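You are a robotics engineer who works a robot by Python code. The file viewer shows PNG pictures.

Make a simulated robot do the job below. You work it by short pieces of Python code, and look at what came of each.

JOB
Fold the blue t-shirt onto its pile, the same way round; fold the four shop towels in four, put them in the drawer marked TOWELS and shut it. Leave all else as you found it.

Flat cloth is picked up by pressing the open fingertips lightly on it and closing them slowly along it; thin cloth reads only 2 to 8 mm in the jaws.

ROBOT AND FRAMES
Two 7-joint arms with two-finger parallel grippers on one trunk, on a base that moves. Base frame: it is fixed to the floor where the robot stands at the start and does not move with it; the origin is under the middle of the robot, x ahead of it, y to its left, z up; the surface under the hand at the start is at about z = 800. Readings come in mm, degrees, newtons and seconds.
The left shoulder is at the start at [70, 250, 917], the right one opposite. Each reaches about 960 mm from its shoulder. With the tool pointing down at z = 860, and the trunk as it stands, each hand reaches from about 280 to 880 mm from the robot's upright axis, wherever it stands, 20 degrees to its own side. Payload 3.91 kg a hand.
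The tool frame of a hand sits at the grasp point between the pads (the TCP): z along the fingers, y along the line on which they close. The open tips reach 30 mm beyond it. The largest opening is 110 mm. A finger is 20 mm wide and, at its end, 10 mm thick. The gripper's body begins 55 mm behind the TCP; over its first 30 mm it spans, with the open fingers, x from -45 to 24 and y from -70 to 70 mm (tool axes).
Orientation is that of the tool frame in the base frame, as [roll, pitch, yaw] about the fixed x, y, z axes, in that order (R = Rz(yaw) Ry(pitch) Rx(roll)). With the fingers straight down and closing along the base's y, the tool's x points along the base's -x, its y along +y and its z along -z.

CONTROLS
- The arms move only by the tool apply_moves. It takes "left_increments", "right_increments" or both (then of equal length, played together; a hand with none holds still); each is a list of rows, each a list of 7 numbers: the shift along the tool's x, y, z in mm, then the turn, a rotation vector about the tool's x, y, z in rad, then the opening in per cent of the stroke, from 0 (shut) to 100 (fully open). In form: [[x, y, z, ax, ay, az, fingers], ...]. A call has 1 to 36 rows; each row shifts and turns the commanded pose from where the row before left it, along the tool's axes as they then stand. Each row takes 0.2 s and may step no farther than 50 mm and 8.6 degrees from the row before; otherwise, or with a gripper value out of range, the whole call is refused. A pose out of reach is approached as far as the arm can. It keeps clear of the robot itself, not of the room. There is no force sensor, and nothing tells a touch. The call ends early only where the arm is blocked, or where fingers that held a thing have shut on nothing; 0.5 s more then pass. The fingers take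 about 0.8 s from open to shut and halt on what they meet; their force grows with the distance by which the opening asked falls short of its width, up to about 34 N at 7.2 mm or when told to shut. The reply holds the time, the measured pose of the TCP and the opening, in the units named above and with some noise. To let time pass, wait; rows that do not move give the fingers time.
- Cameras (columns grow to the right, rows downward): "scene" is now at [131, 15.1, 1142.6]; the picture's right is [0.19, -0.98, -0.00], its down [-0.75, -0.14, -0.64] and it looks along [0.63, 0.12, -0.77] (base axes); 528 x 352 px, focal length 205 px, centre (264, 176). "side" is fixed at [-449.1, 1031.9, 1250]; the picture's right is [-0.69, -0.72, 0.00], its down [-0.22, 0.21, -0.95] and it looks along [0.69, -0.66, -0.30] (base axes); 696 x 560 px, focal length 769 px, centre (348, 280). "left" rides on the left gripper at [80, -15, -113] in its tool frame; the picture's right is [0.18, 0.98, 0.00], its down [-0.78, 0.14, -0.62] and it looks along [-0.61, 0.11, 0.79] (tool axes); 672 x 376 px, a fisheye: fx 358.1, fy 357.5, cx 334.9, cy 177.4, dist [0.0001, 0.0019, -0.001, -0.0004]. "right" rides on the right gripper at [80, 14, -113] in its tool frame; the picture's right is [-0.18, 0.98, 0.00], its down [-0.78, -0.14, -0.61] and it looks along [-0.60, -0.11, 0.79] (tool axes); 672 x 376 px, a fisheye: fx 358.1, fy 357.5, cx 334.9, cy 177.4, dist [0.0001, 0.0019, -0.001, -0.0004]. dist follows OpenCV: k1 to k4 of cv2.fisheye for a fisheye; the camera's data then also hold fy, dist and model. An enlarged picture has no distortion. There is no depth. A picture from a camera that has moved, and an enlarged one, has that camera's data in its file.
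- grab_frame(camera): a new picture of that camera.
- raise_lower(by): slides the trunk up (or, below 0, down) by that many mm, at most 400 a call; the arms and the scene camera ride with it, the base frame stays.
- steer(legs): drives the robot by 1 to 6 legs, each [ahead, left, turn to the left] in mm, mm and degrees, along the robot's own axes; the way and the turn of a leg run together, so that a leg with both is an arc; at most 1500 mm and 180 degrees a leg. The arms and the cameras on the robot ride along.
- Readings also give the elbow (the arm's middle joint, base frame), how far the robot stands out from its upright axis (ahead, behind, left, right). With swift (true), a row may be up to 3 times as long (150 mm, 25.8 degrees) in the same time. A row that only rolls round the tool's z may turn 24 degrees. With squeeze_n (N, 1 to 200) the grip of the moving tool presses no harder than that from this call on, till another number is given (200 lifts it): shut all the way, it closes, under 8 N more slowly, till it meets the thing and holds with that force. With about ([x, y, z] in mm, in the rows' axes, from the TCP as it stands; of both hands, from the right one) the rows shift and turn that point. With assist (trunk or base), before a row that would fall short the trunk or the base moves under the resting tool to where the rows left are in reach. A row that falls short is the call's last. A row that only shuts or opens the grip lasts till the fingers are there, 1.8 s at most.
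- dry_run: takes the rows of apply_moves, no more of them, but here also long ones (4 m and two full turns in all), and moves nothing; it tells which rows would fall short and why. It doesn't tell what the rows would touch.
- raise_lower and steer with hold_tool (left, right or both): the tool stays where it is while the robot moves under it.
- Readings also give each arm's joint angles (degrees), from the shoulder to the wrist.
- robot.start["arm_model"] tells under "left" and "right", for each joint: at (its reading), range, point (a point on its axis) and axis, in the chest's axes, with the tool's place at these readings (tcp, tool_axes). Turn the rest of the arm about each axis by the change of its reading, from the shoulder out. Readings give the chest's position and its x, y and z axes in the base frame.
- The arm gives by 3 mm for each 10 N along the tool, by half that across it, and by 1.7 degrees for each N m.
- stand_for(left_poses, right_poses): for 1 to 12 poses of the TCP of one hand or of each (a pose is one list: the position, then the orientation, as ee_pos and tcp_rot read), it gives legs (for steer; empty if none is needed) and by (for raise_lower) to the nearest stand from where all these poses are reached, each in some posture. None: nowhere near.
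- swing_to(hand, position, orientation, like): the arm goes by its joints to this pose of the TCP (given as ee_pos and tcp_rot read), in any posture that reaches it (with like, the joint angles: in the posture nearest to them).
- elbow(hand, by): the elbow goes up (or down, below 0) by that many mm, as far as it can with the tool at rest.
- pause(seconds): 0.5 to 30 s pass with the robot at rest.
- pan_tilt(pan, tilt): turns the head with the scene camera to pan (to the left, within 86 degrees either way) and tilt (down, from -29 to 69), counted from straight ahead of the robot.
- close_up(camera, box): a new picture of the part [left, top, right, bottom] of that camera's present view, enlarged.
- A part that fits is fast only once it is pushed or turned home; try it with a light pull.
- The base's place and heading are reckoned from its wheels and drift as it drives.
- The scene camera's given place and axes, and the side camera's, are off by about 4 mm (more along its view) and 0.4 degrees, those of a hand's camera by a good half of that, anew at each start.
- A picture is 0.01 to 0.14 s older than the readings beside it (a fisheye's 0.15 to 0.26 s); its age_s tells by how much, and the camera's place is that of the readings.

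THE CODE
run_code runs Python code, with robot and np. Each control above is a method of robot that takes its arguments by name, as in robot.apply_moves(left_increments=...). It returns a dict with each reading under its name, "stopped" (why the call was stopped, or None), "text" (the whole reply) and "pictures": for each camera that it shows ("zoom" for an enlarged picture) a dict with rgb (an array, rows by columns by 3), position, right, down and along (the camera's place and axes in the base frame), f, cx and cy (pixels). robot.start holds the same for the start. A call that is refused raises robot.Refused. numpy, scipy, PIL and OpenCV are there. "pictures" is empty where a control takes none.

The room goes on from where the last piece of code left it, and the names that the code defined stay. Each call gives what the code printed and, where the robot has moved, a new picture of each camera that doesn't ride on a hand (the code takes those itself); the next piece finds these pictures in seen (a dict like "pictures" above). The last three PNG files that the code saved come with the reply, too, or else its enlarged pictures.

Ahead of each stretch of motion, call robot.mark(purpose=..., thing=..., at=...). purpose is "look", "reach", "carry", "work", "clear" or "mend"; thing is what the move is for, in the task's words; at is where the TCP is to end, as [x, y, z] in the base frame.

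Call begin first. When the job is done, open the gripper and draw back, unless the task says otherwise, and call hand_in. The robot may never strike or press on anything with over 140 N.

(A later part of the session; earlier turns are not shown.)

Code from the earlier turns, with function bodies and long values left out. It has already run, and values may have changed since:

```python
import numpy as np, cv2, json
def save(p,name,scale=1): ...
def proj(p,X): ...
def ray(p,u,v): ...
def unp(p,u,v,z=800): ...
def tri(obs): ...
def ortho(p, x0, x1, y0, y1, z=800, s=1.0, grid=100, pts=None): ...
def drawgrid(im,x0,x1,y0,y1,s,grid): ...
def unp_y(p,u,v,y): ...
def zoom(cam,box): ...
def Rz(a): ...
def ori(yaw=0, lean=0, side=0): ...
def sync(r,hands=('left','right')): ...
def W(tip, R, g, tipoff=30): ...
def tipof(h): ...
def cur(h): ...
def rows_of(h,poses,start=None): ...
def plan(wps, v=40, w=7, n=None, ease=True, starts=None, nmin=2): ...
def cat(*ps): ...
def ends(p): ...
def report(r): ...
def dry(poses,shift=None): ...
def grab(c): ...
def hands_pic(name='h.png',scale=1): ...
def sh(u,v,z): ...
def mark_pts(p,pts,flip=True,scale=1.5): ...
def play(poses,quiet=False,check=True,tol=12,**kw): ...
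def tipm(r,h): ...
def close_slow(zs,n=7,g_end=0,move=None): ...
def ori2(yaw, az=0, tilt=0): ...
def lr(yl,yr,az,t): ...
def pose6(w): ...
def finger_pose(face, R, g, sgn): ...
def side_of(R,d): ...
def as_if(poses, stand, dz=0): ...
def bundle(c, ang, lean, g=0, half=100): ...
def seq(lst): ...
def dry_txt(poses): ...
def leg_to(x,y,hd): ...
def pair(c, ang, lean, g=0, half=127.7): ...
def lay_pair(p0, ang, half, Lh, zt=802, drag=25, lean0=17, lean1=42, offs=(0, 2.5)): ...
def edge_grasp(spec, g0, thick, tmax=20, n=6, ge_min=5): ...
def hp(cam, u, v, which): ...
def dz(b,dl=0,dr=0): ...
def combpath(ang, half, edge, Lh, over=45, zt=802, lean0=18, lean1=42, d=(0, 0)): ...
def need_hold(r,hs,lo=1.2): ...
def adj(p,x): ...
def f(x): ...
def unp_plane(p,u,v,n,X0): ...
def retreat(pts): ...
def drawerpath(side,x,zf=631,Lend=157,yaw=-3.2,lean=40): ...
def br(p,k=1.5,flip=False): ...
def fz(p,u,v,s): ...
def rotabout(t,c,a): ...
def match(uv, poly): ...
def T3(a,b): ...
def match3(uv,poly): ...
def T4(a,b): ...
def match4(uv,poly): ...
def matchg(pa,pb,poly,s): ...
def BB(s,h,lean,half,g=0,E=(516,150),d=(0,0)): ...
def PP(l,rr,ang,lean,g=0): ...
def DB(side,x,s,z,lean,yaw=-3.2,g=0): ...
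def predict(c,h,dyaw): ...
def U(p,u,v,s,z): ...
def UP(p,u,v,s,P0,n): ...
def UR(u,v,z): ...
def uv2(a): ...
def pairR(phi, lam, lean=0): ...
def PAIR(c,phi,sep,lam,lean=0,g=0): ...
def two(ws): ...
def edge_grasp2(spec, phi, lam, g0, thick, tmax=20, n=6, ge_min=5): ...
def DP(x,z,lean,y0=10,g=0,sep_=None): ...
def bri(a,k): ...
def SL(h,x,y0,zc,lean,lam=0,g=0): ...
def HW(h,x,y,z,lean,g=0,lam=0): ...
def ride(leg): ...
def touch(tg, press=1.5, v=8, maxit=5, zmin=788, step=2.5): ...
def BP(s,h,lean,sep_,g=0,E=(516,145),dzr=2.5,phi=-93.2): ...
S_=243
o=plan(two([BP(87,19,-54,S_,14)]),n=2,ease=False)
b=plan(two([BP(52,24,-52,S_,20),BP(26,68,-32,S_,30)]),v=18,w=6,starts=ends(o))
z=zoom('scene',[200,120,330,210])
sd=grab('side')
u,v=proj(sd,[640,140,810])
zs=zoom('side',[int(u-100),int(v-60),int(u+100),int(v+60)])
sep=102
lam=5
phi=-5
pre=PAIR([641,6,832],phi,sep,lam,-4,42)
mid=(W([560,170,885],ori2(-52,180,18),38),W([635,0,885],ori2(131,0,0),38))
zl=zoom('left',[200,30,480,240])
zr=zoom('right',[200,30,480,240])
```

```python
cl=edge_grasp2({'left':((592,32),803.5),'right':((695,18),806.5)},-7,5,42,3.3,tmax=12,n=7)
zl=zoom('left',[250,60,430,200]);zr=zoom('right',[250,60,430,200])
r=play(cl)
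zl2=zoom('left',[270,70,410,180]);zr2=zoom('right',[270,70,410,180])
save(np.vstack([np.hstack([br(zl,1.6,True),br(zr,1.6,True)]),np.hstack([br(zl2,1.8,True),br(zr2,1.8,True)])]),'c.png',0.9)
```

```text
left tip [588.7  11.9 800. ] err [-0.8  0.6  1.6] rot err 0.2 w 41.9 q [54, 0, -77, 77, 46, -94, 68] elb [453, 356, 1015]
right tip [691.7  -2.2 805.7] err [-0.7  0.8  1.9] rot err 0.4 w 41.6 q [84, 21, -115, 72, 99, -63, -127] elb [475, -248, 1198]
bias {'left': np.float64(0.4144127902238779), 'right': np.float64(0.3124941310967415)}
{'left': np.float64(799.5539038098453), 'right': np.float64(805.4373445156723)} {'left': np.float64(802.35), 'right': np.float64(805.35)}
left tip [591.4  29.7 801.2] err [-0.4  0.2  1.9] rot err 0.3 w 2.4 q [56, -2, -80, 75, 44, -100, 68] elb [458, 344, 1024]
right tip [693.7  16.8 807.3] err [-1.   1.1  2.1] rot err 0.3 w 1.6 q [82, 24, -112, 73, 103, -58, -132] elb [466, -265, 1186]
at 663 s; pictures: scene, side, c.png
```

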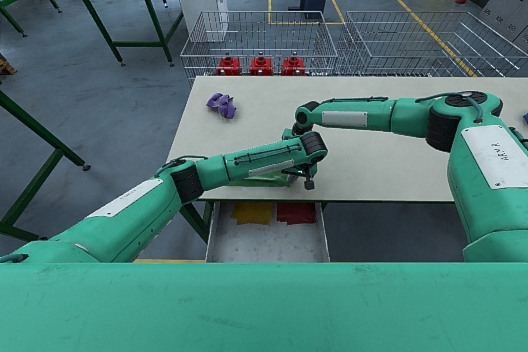

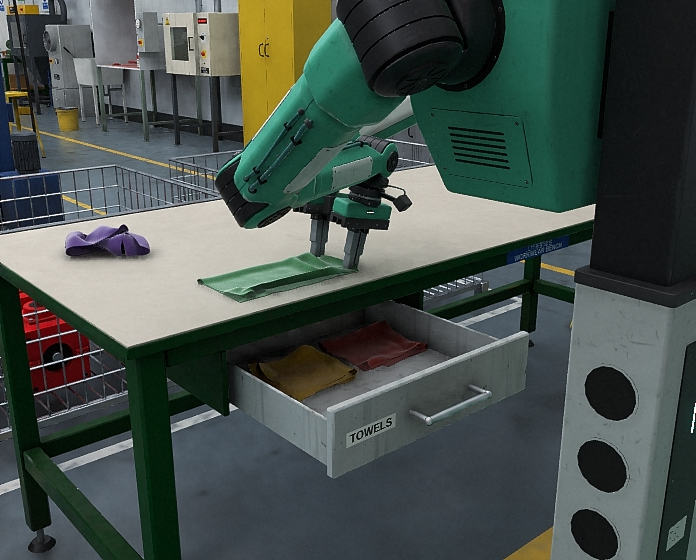

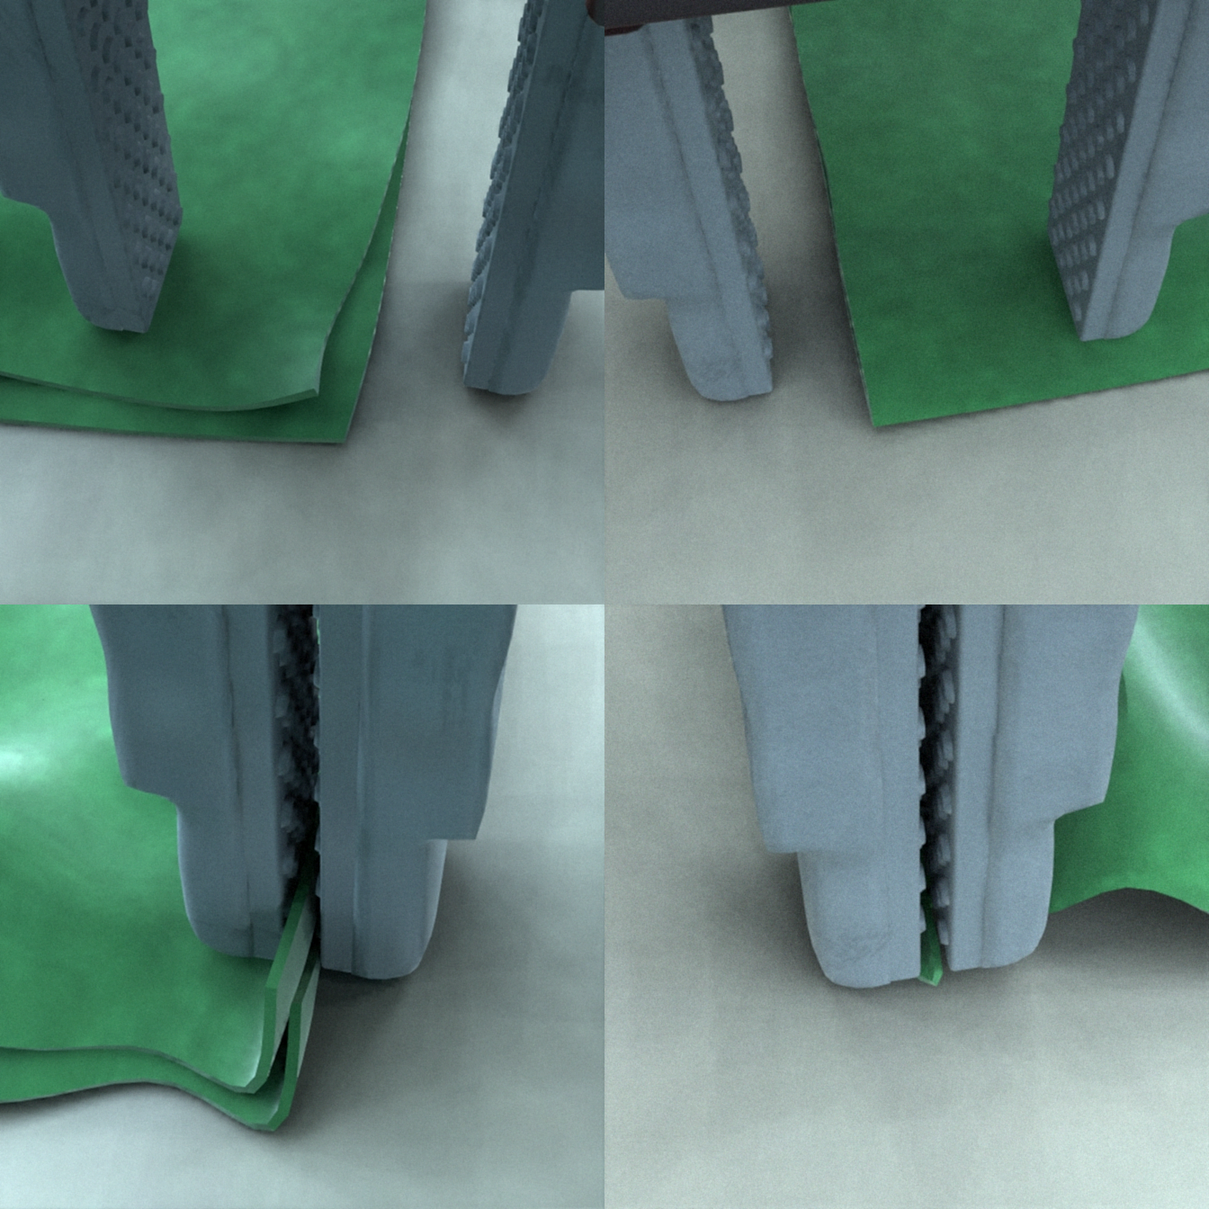

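```python
def edge_grasp2(spec,phi,lam,g0,gap,tmax=6,n=7,ge_min=5,press=1.8):
    # gap: how much lower the outer fingertip stands than the inner one (mm)
    tl=lambda g: min(np.degrees(np.arcsin(gap/(max(g,ge_min)+8))),tmax)
    t0=tl(g0);tg={};sg={}
    Rof=lambda h,t: pairR(phi,lam,-t)[0 if h=='left' else 1]
    for h,(xy,zg) in spec.items():
        R=Rof(h,t0);sg[h]=side_of(R,uv2(phi+90))
        w=finger_pose([*xy,zg],R,g0,sg[h]);t=w[0]+R.apply([0,0,30]);tg[h]=(t[0],t[1],t[2],R,g0)
    c=touch(tg,v=12);out={};print(c,{h:tg[h][2] for h in tg})
    for h,(xy,zg) in spec.items():
        z=zg+c[h]-tg[h][2]-press;ps=[]
        for g in list(np.linspace(g0,0,n+1)[1:])+[0]:
            ge=max(g,ge_min);w=finger_pose([*xy,z],Rof(h,tl(g)),ge,sg[h]);ps.append((w[0],w[1],g))
        out[h]=ps
    return out
robot.mark(purpose='mend',thing='green shop towel',at=[692,0,848])
t=tipof('right');p1=t+uv2(-97)*20+[0,0,3]
a=plan({'right':[W(p1,pairR(-7,5,-7)[1],0)]},v=12,n=3,ease=False)
b=plan({'right':[W(p1+[0,0,2],pairR(-7,5,-5)[1],12),W(p1+uv2(83)*8+[0,0,14],pairR(-7,5,-1.5)[1],42)]},n=4,ease=False,starts=ends(a))
r=play(cat(a,b))
zr=zoom('right',[230,50,450,220]);save(br(zr,1.6,True),'c.png',1.3)
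```

```text
left tip [591.4  30.  801.2] err [-0.4  0.5  1.9] rot err 0.2 w 2.4 q [56, -2, -80, 75, 44, -100, 68] elb [458, 344, 1024]
right tip [691.8   4.5 822.5] err [-1.5  0.7  0.3] rot err 0.2 w 41.6 q [86, 20, -115, 73, 99, -65, -125] elb [477, -245, 1209]
at 665 s; pictures: scene, side, c.png
```

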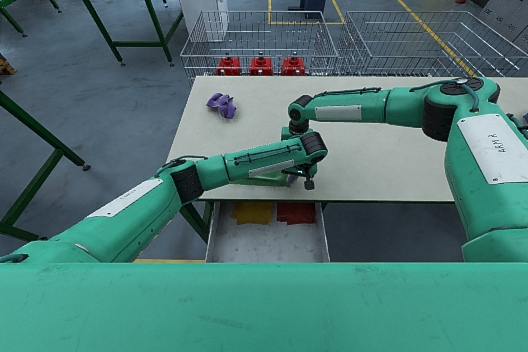

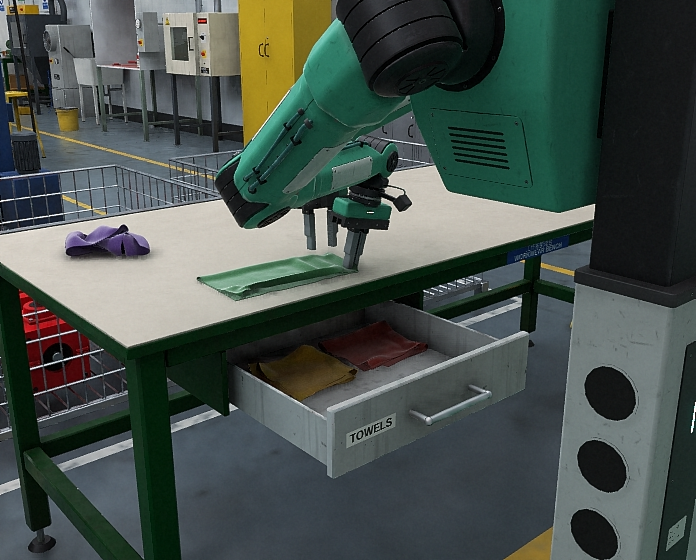

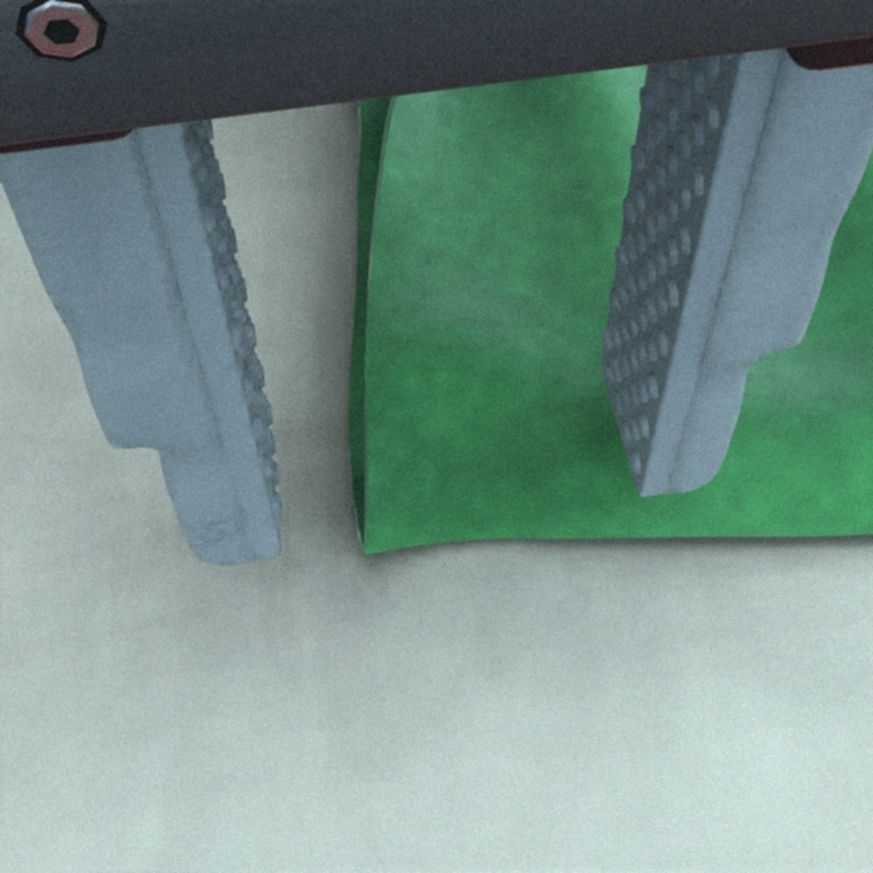

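```python
C=U(zr,365,553,1.3,812);e=U(zr,350,400,1.3,807);e2=U(zr,357,200,1.3,807);f1=U(zr,620,537,1.3,809);print(C,e,e2,f1)
xf=min(f1[0],C[0]+4)-15
face=np.array([xf+2,e[1]+27]);print(face,np.linalg.norm(face-tipof('left')[:2]))
```

```text
[695.3  -7.6 812. ] [667.6  -3.  807. ] [628.   8. 807.] [700.7  25.1 809. ]
[686.3  24. ] 94.76202451479082
at 665 s; pictures: none, as the robot has not moved
```

```python
robot.mark(purpose='reach',thing='green shop towel',at=[688,22,835])
cl=edge_grasp2({'right':((688.5,23),806.5)},-8,6,42,0.7)
zr=zoom('right',[250,60,430,200])
r=play(cl)
zr2=zoom('right',[270,70,410,180])
save(np.hstack([br(zr,1.6,True),br(zr2,1.8,True)]),'c.png',1.0)
```

```text
left tip [591.4  29.9 801.2] err [-0.4  0.4  1.9] rot err 0.2 w 2.4 q [56, -2, -80, 75, 44, -100, 68] elb [458, 344, 1025]
right tip [684.5   2.6 806.1] err [-1.1  0.4  1.4] rot err 0.1 w 41.6 q [84, 20, -116, 72, 100, -64, -125] elb [478, -240, 1202]
bias {'right': np.float64(0.35582427576116515)}
{'right': np.float64(805.706)} {'right': np.float64(806.206)}
left tip [591.4  30.  801.2] err [-0.4  0.5  1.9] rot err 0.3 w 2.4 q [56, -2, -80, 75, 44, -100, 68] elb [458, 344, 1025]
right tip [687.1  21.6 806. ] err [-0.9  0.9  1.9] rot err 0.4 w 2.7 q [83, 19, -114, 71, 100, -63, -125] elb [479, -235, 1195]
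at 669 s; pictures: scene, side, c.png
```

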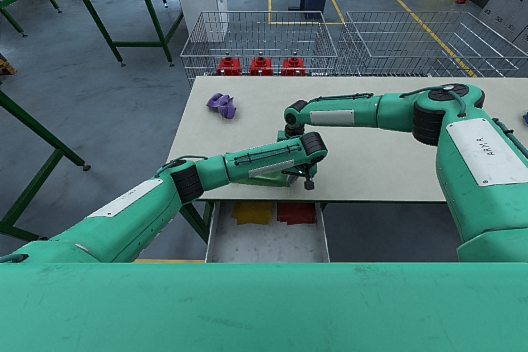

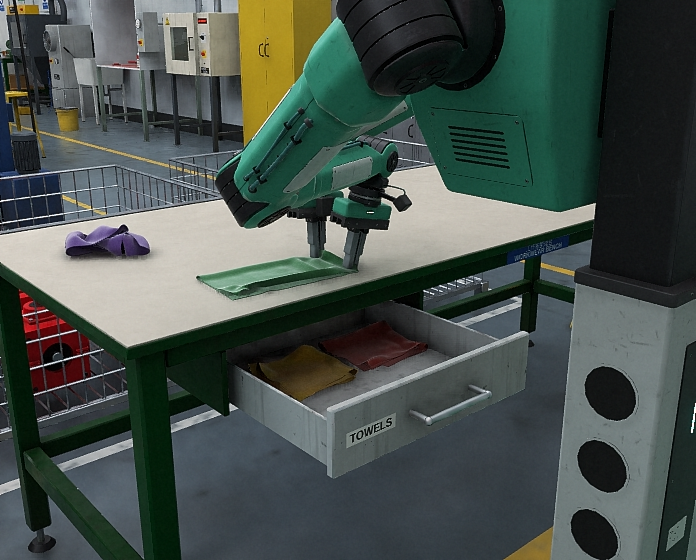

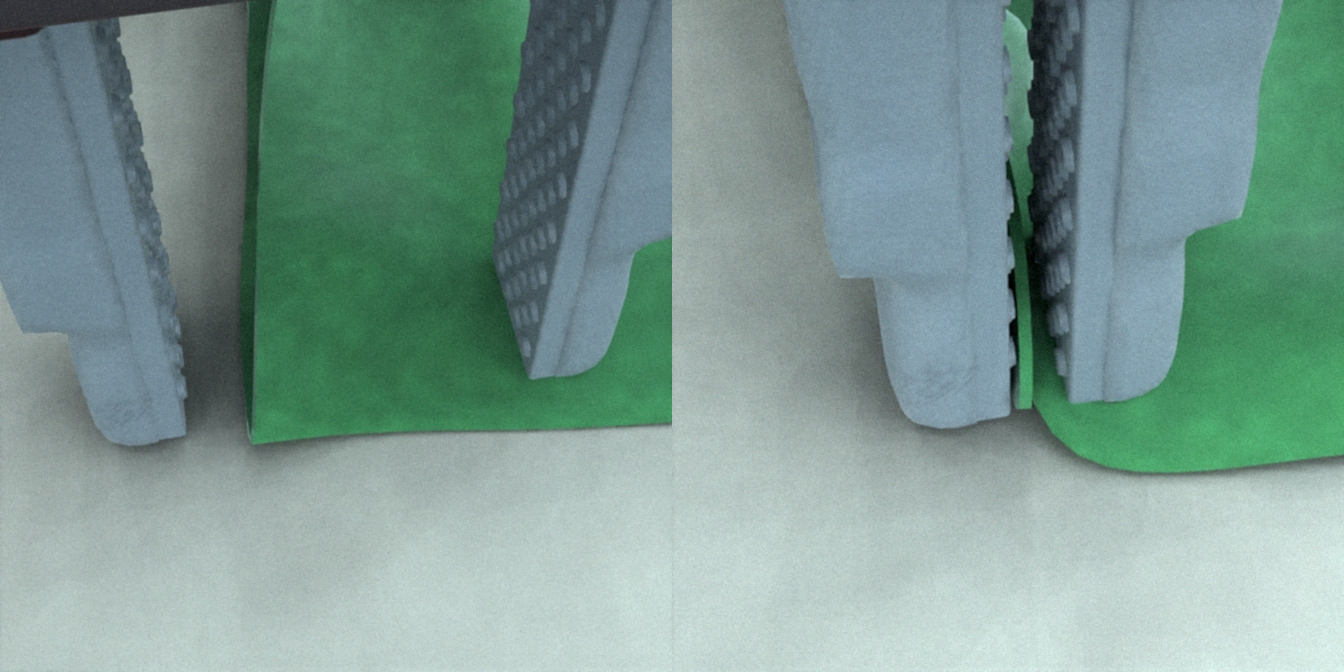

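```python
def off(w,d): return (w[0],(w[1][0]+np.array(d,float),w[1][1],w[1][2]))
robot.mark(purpose='carry',thing='green shop towel',at=[625,60,940])
sep=102
a=plan(two([off(PAIR([639,32,838],-6,99,5.5,-8),[0,0,-2]),off(PAIR([630,60,912],-18,sep,5,-6),[0,4,-10])]),v=25,w=5)
r=play(a)
sd=grab('side');u,v=proj(sd,[630,130,850]);zs=zoom('side',[int(u-100),int(v-70),int(u+100),int(v+70)]);save(br(zs,1.3),'b.png',1.3)
zl=zoom('left',[200,0,480,220]);zr=zoom('right',[200,0,480,220])
save(np.hstack([br(zl,1.6,True),br(zr,1.6,True)]),'c.png',1.0)
```

```text
left tip [581.4  76.6 912.5] err [-0.1  0.9  0.5] rot err 0.2 w 2.4 q [65, 10, -78, 95, 58, -102, 64] elb [493, 424, 1082]
right tip [677.5  48.8 902.3] err [-1.   0.4  0.3] rot err 0.3 w 2.7 q [93, 22, -113, 82, 103, -64, -109] elb [475, -255, 1257]
at 670 s; pictures: scene, side, b.png, c.png
```

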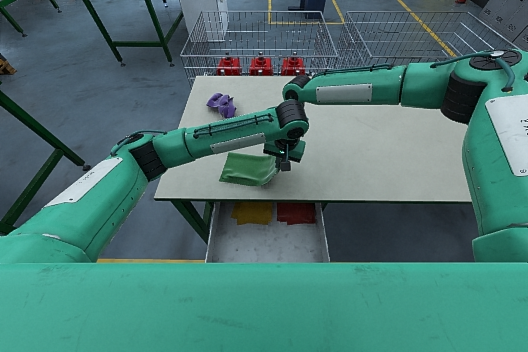

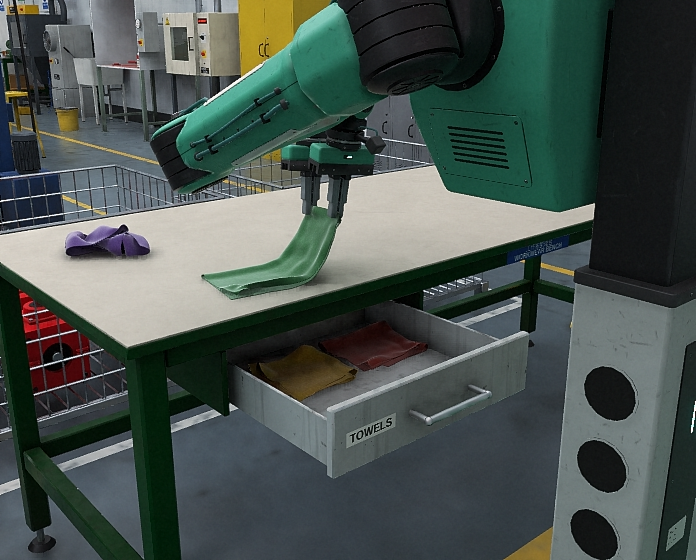

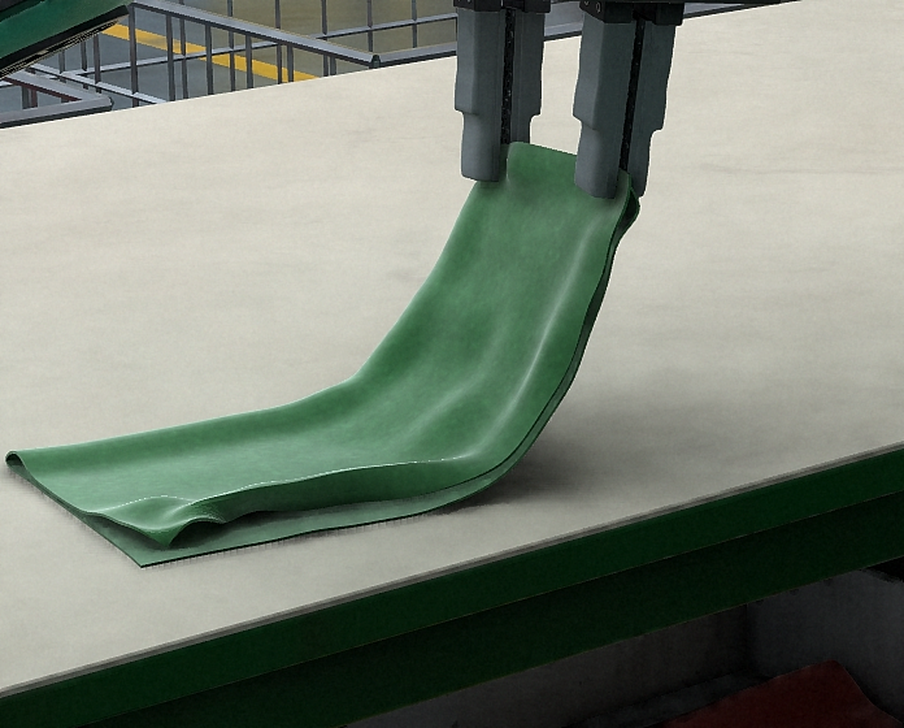

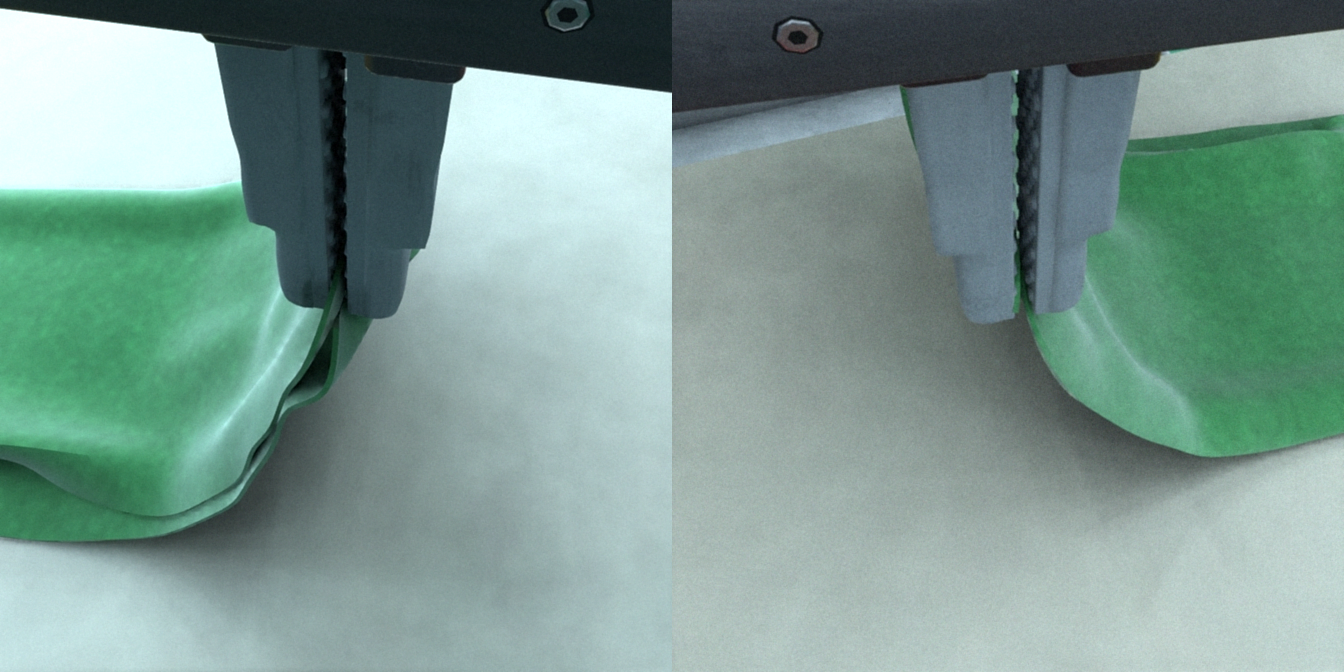

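```python
robot.mark(purpose='carry',thing='green shop towel',at=[322,6,950])
def DP(x,z,lean,y0=3,g=0,sep_=None,d=(0,0,-10),lam_=5): return off(PAIR([x,y0-0.056*(x-365),z],-93.2,sep_ or sep,lam_,lean,g),d)
D=[0,0,-10]
b=plan(two([off(PAIR([612,95,1000],-38,sep,5,-2),D),off(PAIR([560,70,1066],-65,sep,5,0),D),off(PAIR([470,22,1082],-88,sep,5,4),D),DP(400,1035,8),DP(345,960,16),DP(312,925,22)]),v=35,w=6)
r=play(b)
z=zoom('scene',[255,195,355,265]);save(br(z,1.8),'a.png',1.6)
sd=grab('side');u,v=proj(sd,[330,6,800]);zs=zoom('side',[int(u-130),int(v-120),int(u+130),int(v+120)]);save(br(zs,1.5),'b.png',1.3)
L,R=hands_pic('c.png',1.2)
```

```text
left tip [313.7  57.8 924.7] err [-1.1  0.9 -0.3] rot err 0.2 w 2.4 q [65, 10, -88, 118, 86, -88, 17] elb [491, 428, 1079]
right tip [307.8 -44.  915.5] err [-1.4  0.9  0.5] rot err 0.2 w 2.7 q [97, 48, -125, 139, 94, -62, -6] elb [368, -405, 1271]
at 677 s; pictures: scene, side, a.png, b.png, c.png
```

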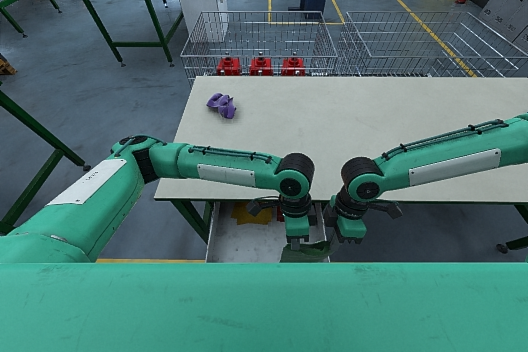

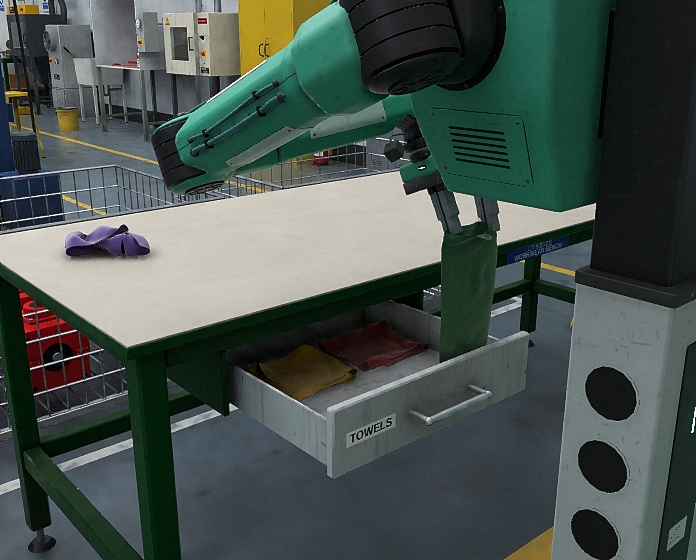

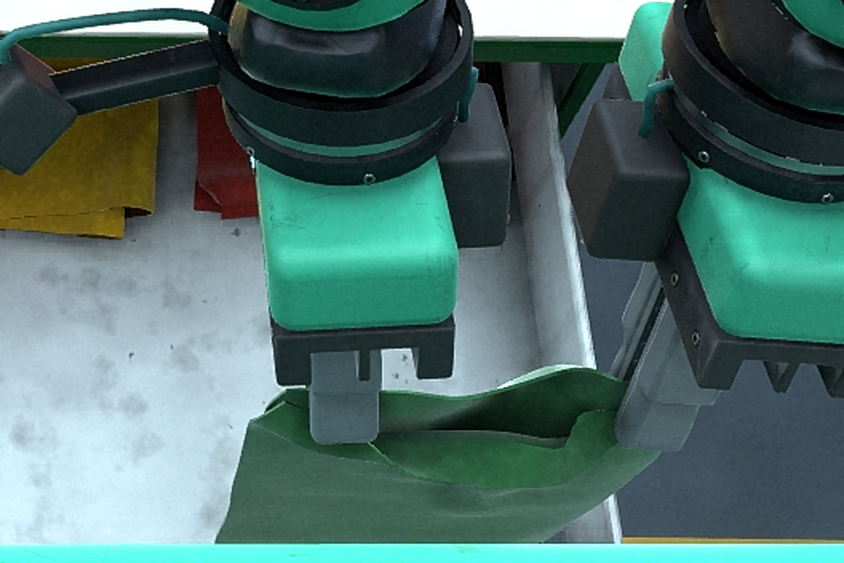

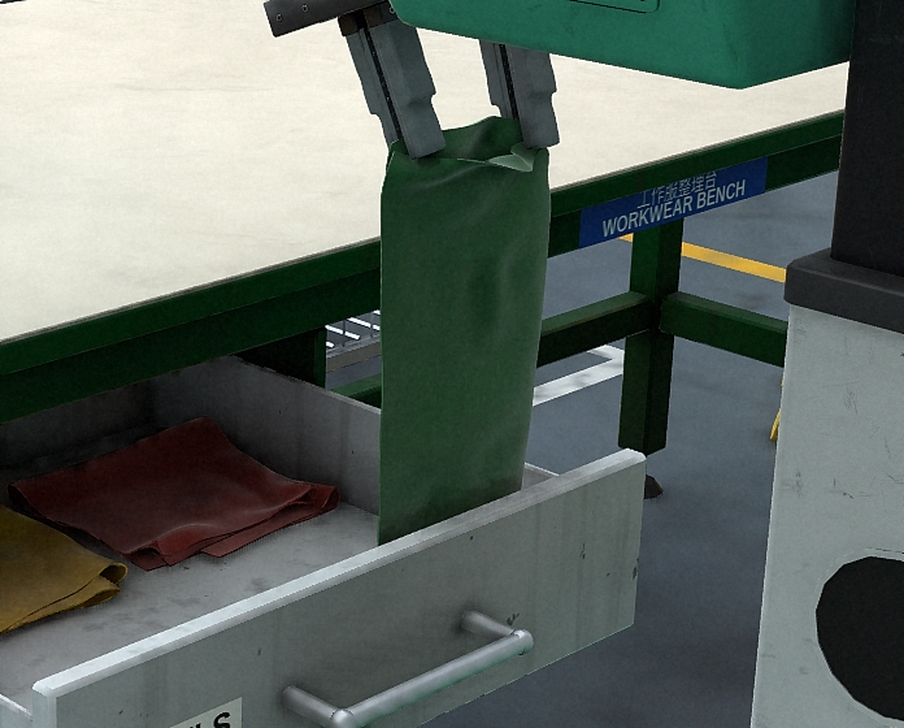

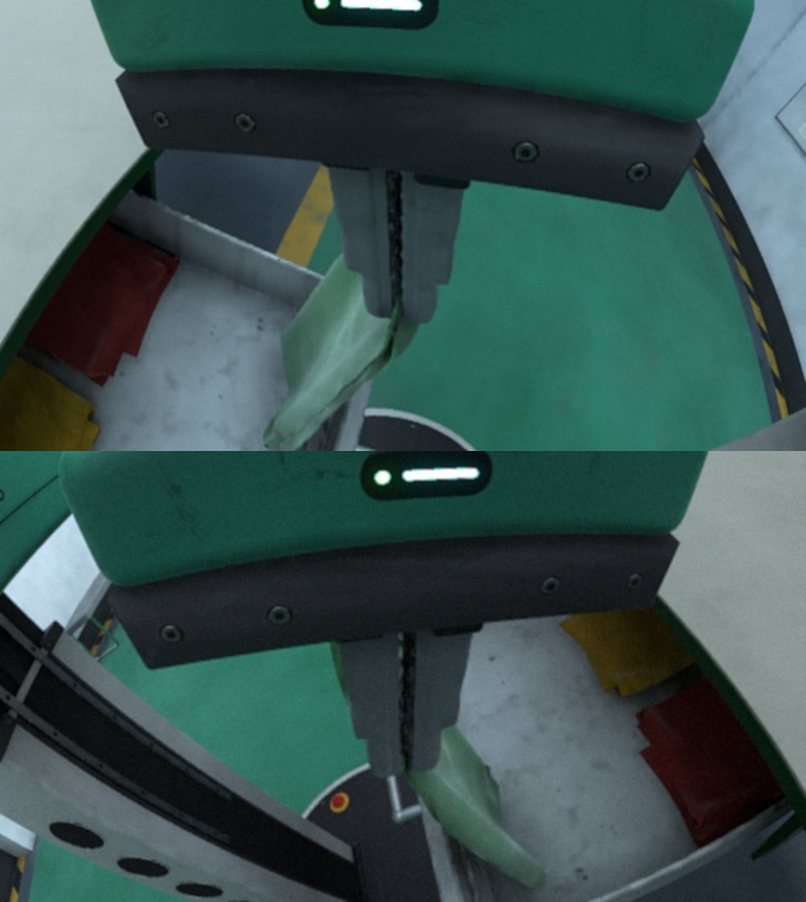

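```python
print(U(L,268,443,1.2,650),U(R,540,885-451.2,1.2,650))
robot.mark(purpose='work',thing='green shop towel',at=[480,-4,756])
b=plan(two([DP(300,912,22),DP(314,899,17),DP(348,874,8),DP(386,842,-2),DP(430,798,-16),DP(472,757,-30),DP(494,734,-37,d=(0,0,-8))]),v=24,w=6)
r=play(b)
z=zoom('scene',[255,195,355,265]);save(br(z,1.8),'a.png',1.6)
L,R=hands_pic('c.png',1.3)
sd=grab('side');u,v=proj(sd,[450,6,700]);zs=zoom('side',[int(u-70),int(v-60),int(u+70),int(v+60)]);save(br(zs,1.6),'b.png',1.3)
```

```text
[333.5  72.3 650. ] [328.6 -51.3 650. ]
left tip [495.6  46.6 734.6] err [-1.2 -0.1  0.6] rot err 0.1 w 2.4 q [61, 6, -117, 101, 17, -80, 27] elb [476, 399, 1048]
right tip [489.6 -53.9 726.3] err [-1.4  1.3  0.3] rot err 0.3 w 2.7 q [63, 43, -123, 119, 0, -65, 24] elb [354, -380, 1099]
at 680 s; pictures: scene, side, a.png, c.png, b.png
```

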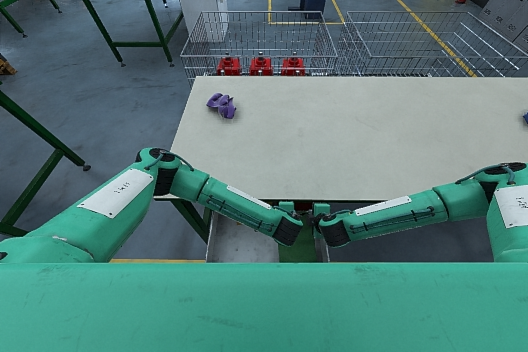

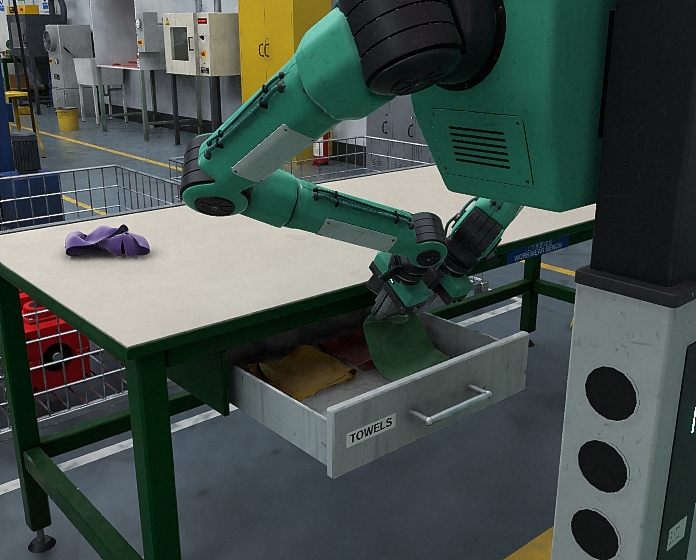

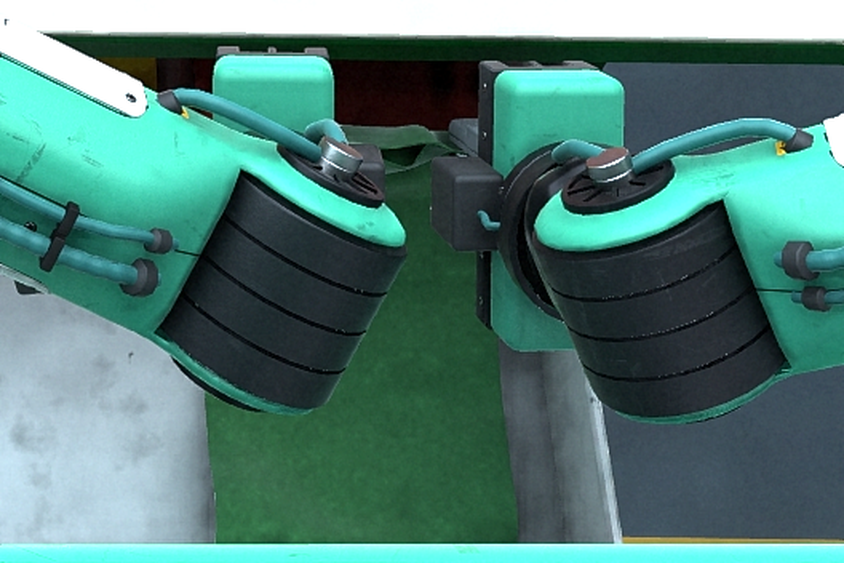

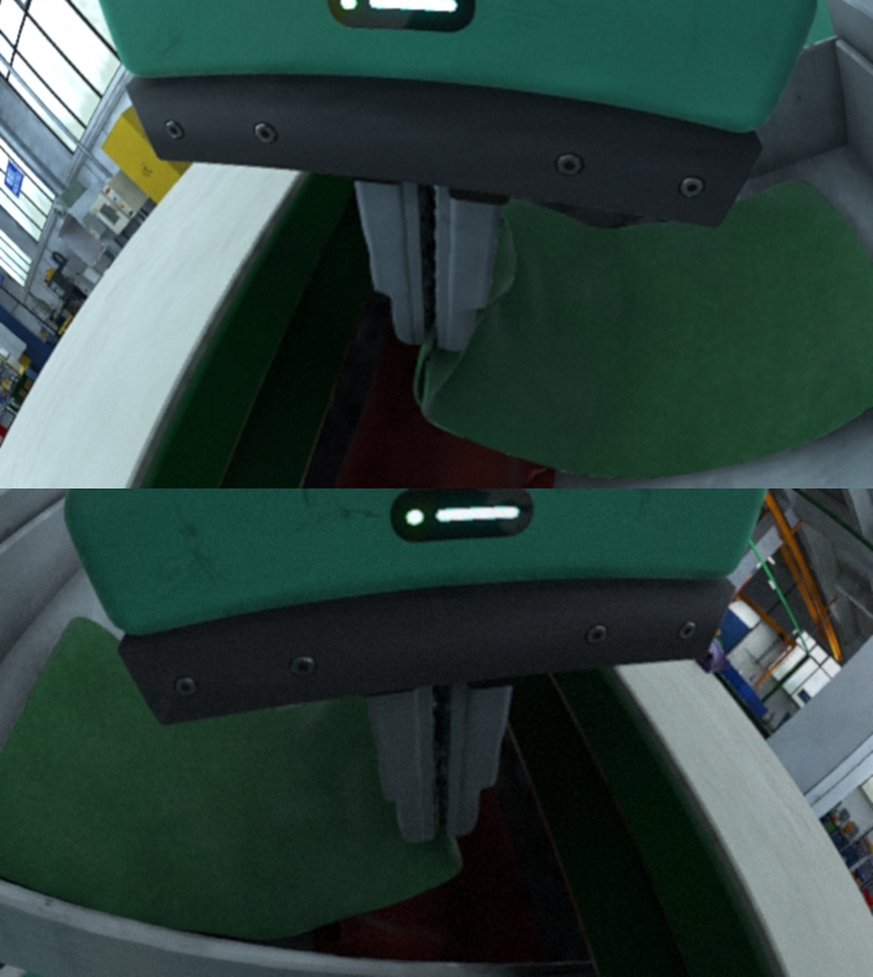

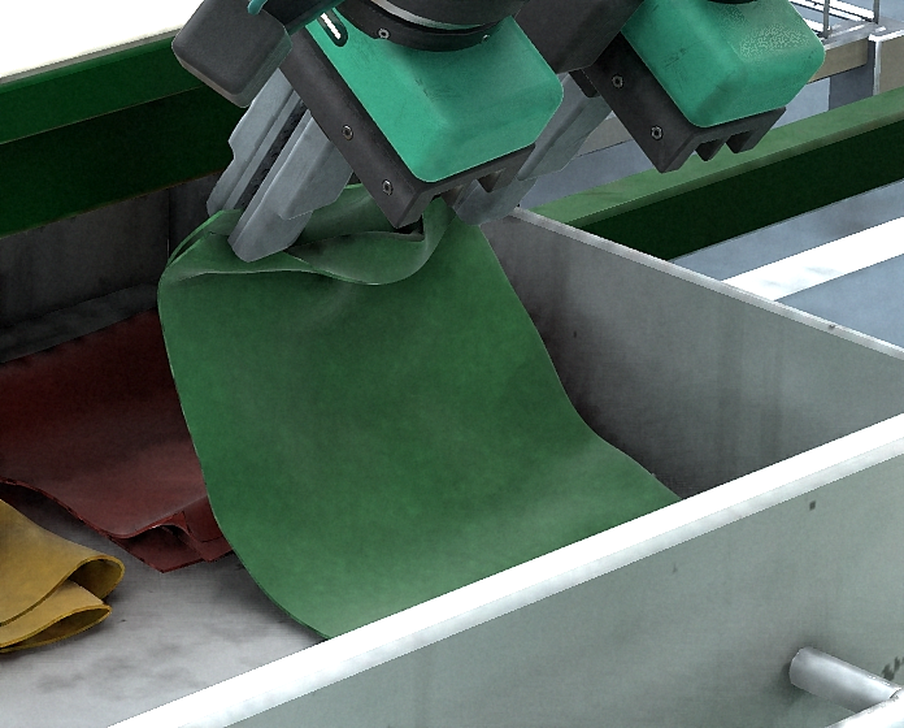

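```python
print(U(R,78,618-488.8,1.3,630),U(L,808,182,1.3,628))
z1=zoom('left',[0,130,150,290]);z2=zoom('right',[540,150,672,320])
save(np.hstack([br(z1,2.4,True),br(z2,2.4,True)]),'a.png',1.1)
for nm,(u,v) in dict(t=(160,290),k=(215,510),a=(265,595),b=(325,638)).items():
    d=ray(zs,u/1.3,v/1.3);t=(74-zs['position'][1])/d[1];print(nm,(zs['position']+t*d).round(1))
for nm,(u,v) in dict(k=(590,428),b=(680,497)).items():
    d=ray(zs,u/1.3,v/1.3);t=(-66-zs['position'][1])/d[1];print(nm,(zs['position']+t*d).round(1))
```

```text
[318.6 115.7 630. ] [322.5 -61.5 628. ]
t [514.2  74.  726.2]
k [489.2  74.  659.7]
a [467.1  74.  638.1]
b [441.4  74.  632.3]
k [455.3 -66.  657.1]
b [417.  -66.  644.8]
at 680 s; pictures: a.png
```

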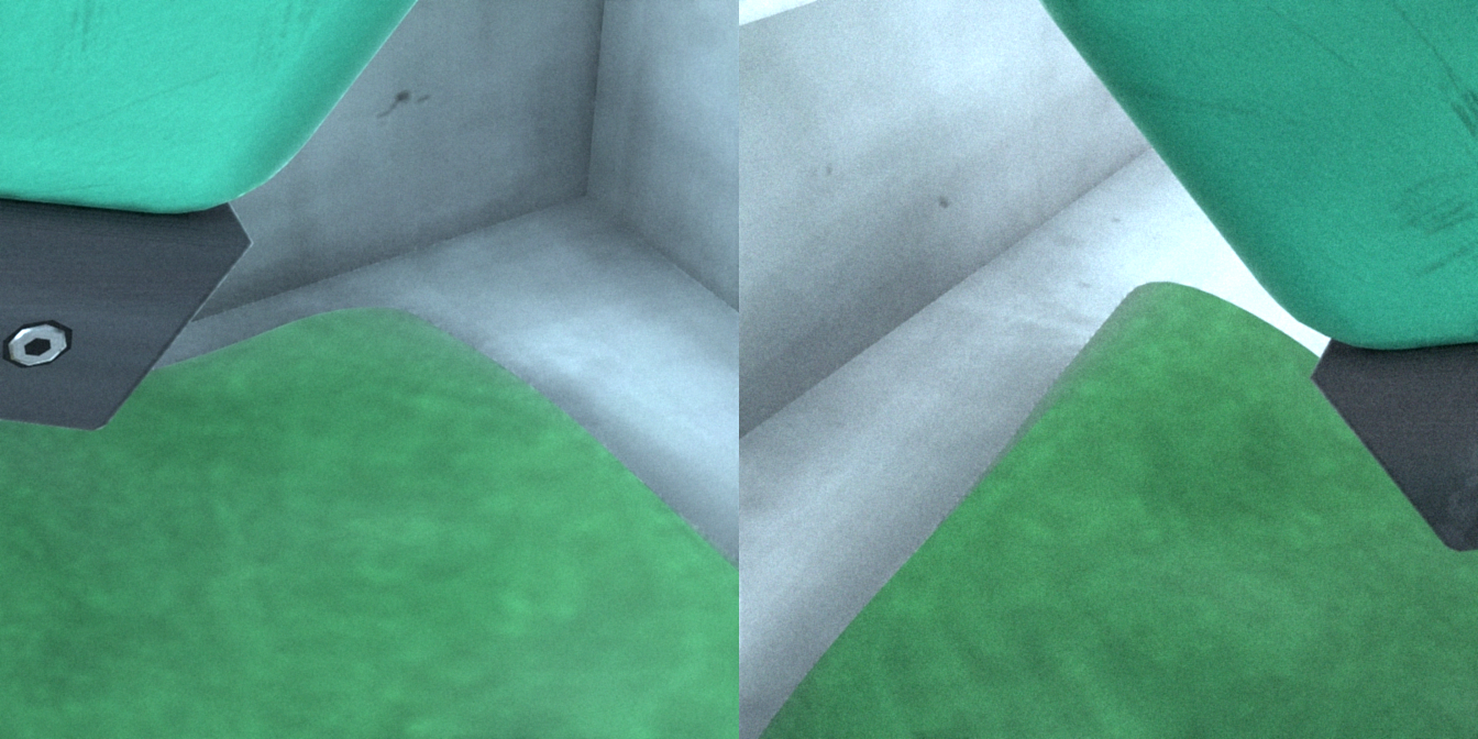

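```python
robot.mark(purpose='mend',thing='green shop towel',at=[450,0,945])
b=plan(two([DP(462,790,-20),DP(445,860,-6),DP(450,922,0)]),v=28,w=6)
r=play(b)
z=zoom('scene',[255,185,355,255]);save(br(z,1.8),'a.png',1.6)
L,R=hands_pic('c.png',1.3)
sd=grab('side');u,v=proj(sd,[450,6,760]);zs=zoom('side',[int(u-115),int(v-100),int(u+115),int(v+100)]);save(br(zs,1.6),'b.png',1.3)
```

```text
left tip [451.7  50.  922.8] err [-1.1  0.8  0.8] rot err 0.1 w 2.4 q [74, 11, -91, 111, 73, -87, 10] elb [512, 435, 1138]
right tip [445.9 -51.4 912.3] err [-1.2  1.2  0.3] rot err 0.1 w 2.7 q [95, 49, -117, 131, 77, -65, -6] elb [364, -409, 1263]
at 684 s; pictures: scene, side, a.png, c.png, b.png
```

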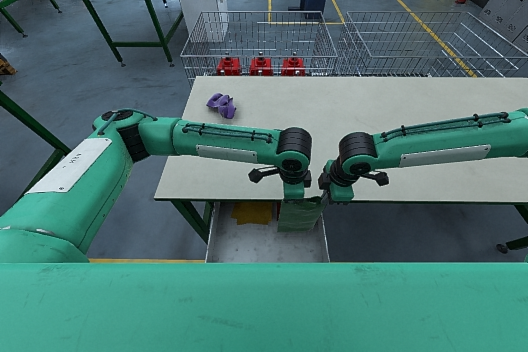

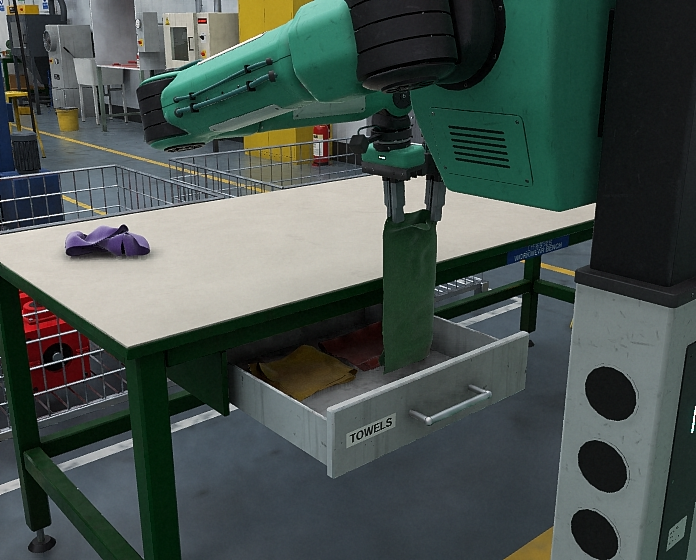

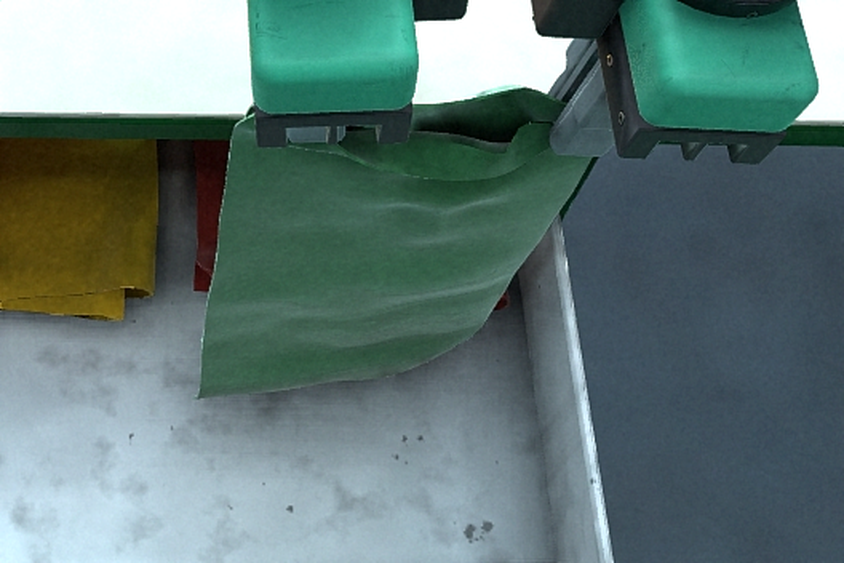

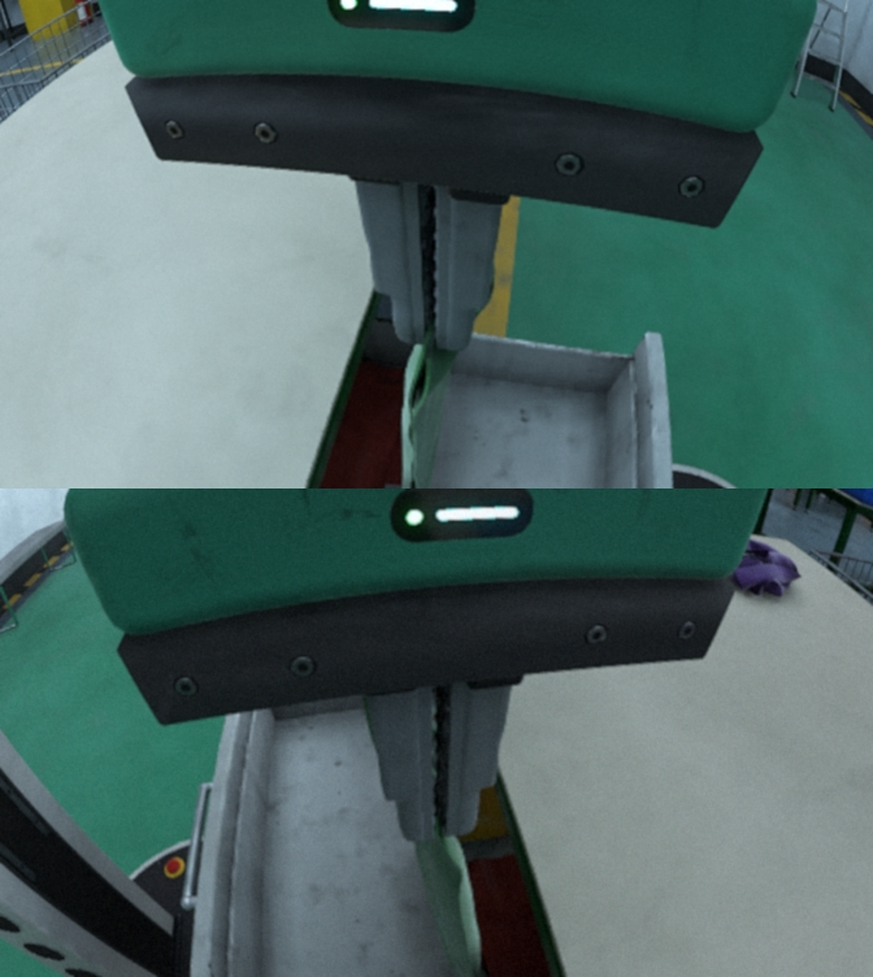

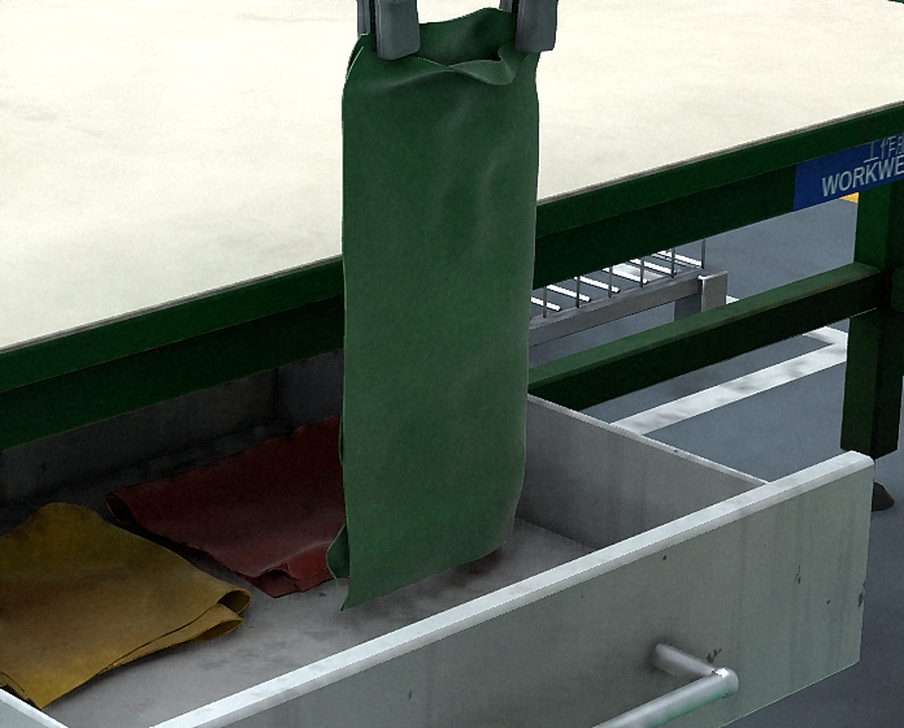

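```python
print(unp(z,198/1.6,397/1.6,642).round(1),unp(z,460/1.6,345/1.6,650).round(1))
robot.mark(purpose='work',thing='green shop towel',at=[328,6,758])
b=plan(two([DP(464,905,0),DP(448,892,3),DP(415,866,8),DP(380,830,14),DP(342,785,22),DP(320,752,27),DP(314,735,29,d=(0,0,-8))]),v=24,w=6)
r=play(b)
z=zoom('scene',[255,195,355,265]);save(br(z,1.8),'a.png',1.6)
L,R=hands_pic('c.png',1.3)
sd=grab('side');u,v=proj(sd,[420,6,700]);zs=zoom('side',[int(u-70),int(v-60),int(u+70),int(v+60)]);save(br(zs,1.6),'b.png',1.3)
```

```text
[436.1  75.5 642. ] [453.5 -59.1 650. ]
left tip [316.   57.8 735.1] err [-0.9  1.1  0.1] rot err 0.1 w 2.4 q [52, 11, -99, 97, 80, -75, -2] elb [442, 435, 1001]
right tip [310.7 -43.3 727. ] err [-0.4  1.7 -0. ] rot err 0.3 w 2.7 q [71, 41, -125, 114, 87, -56, -18] elb [384, -368, 1136]
at 687 s; pictures: scene, side, a.png, c.png, b.png
```

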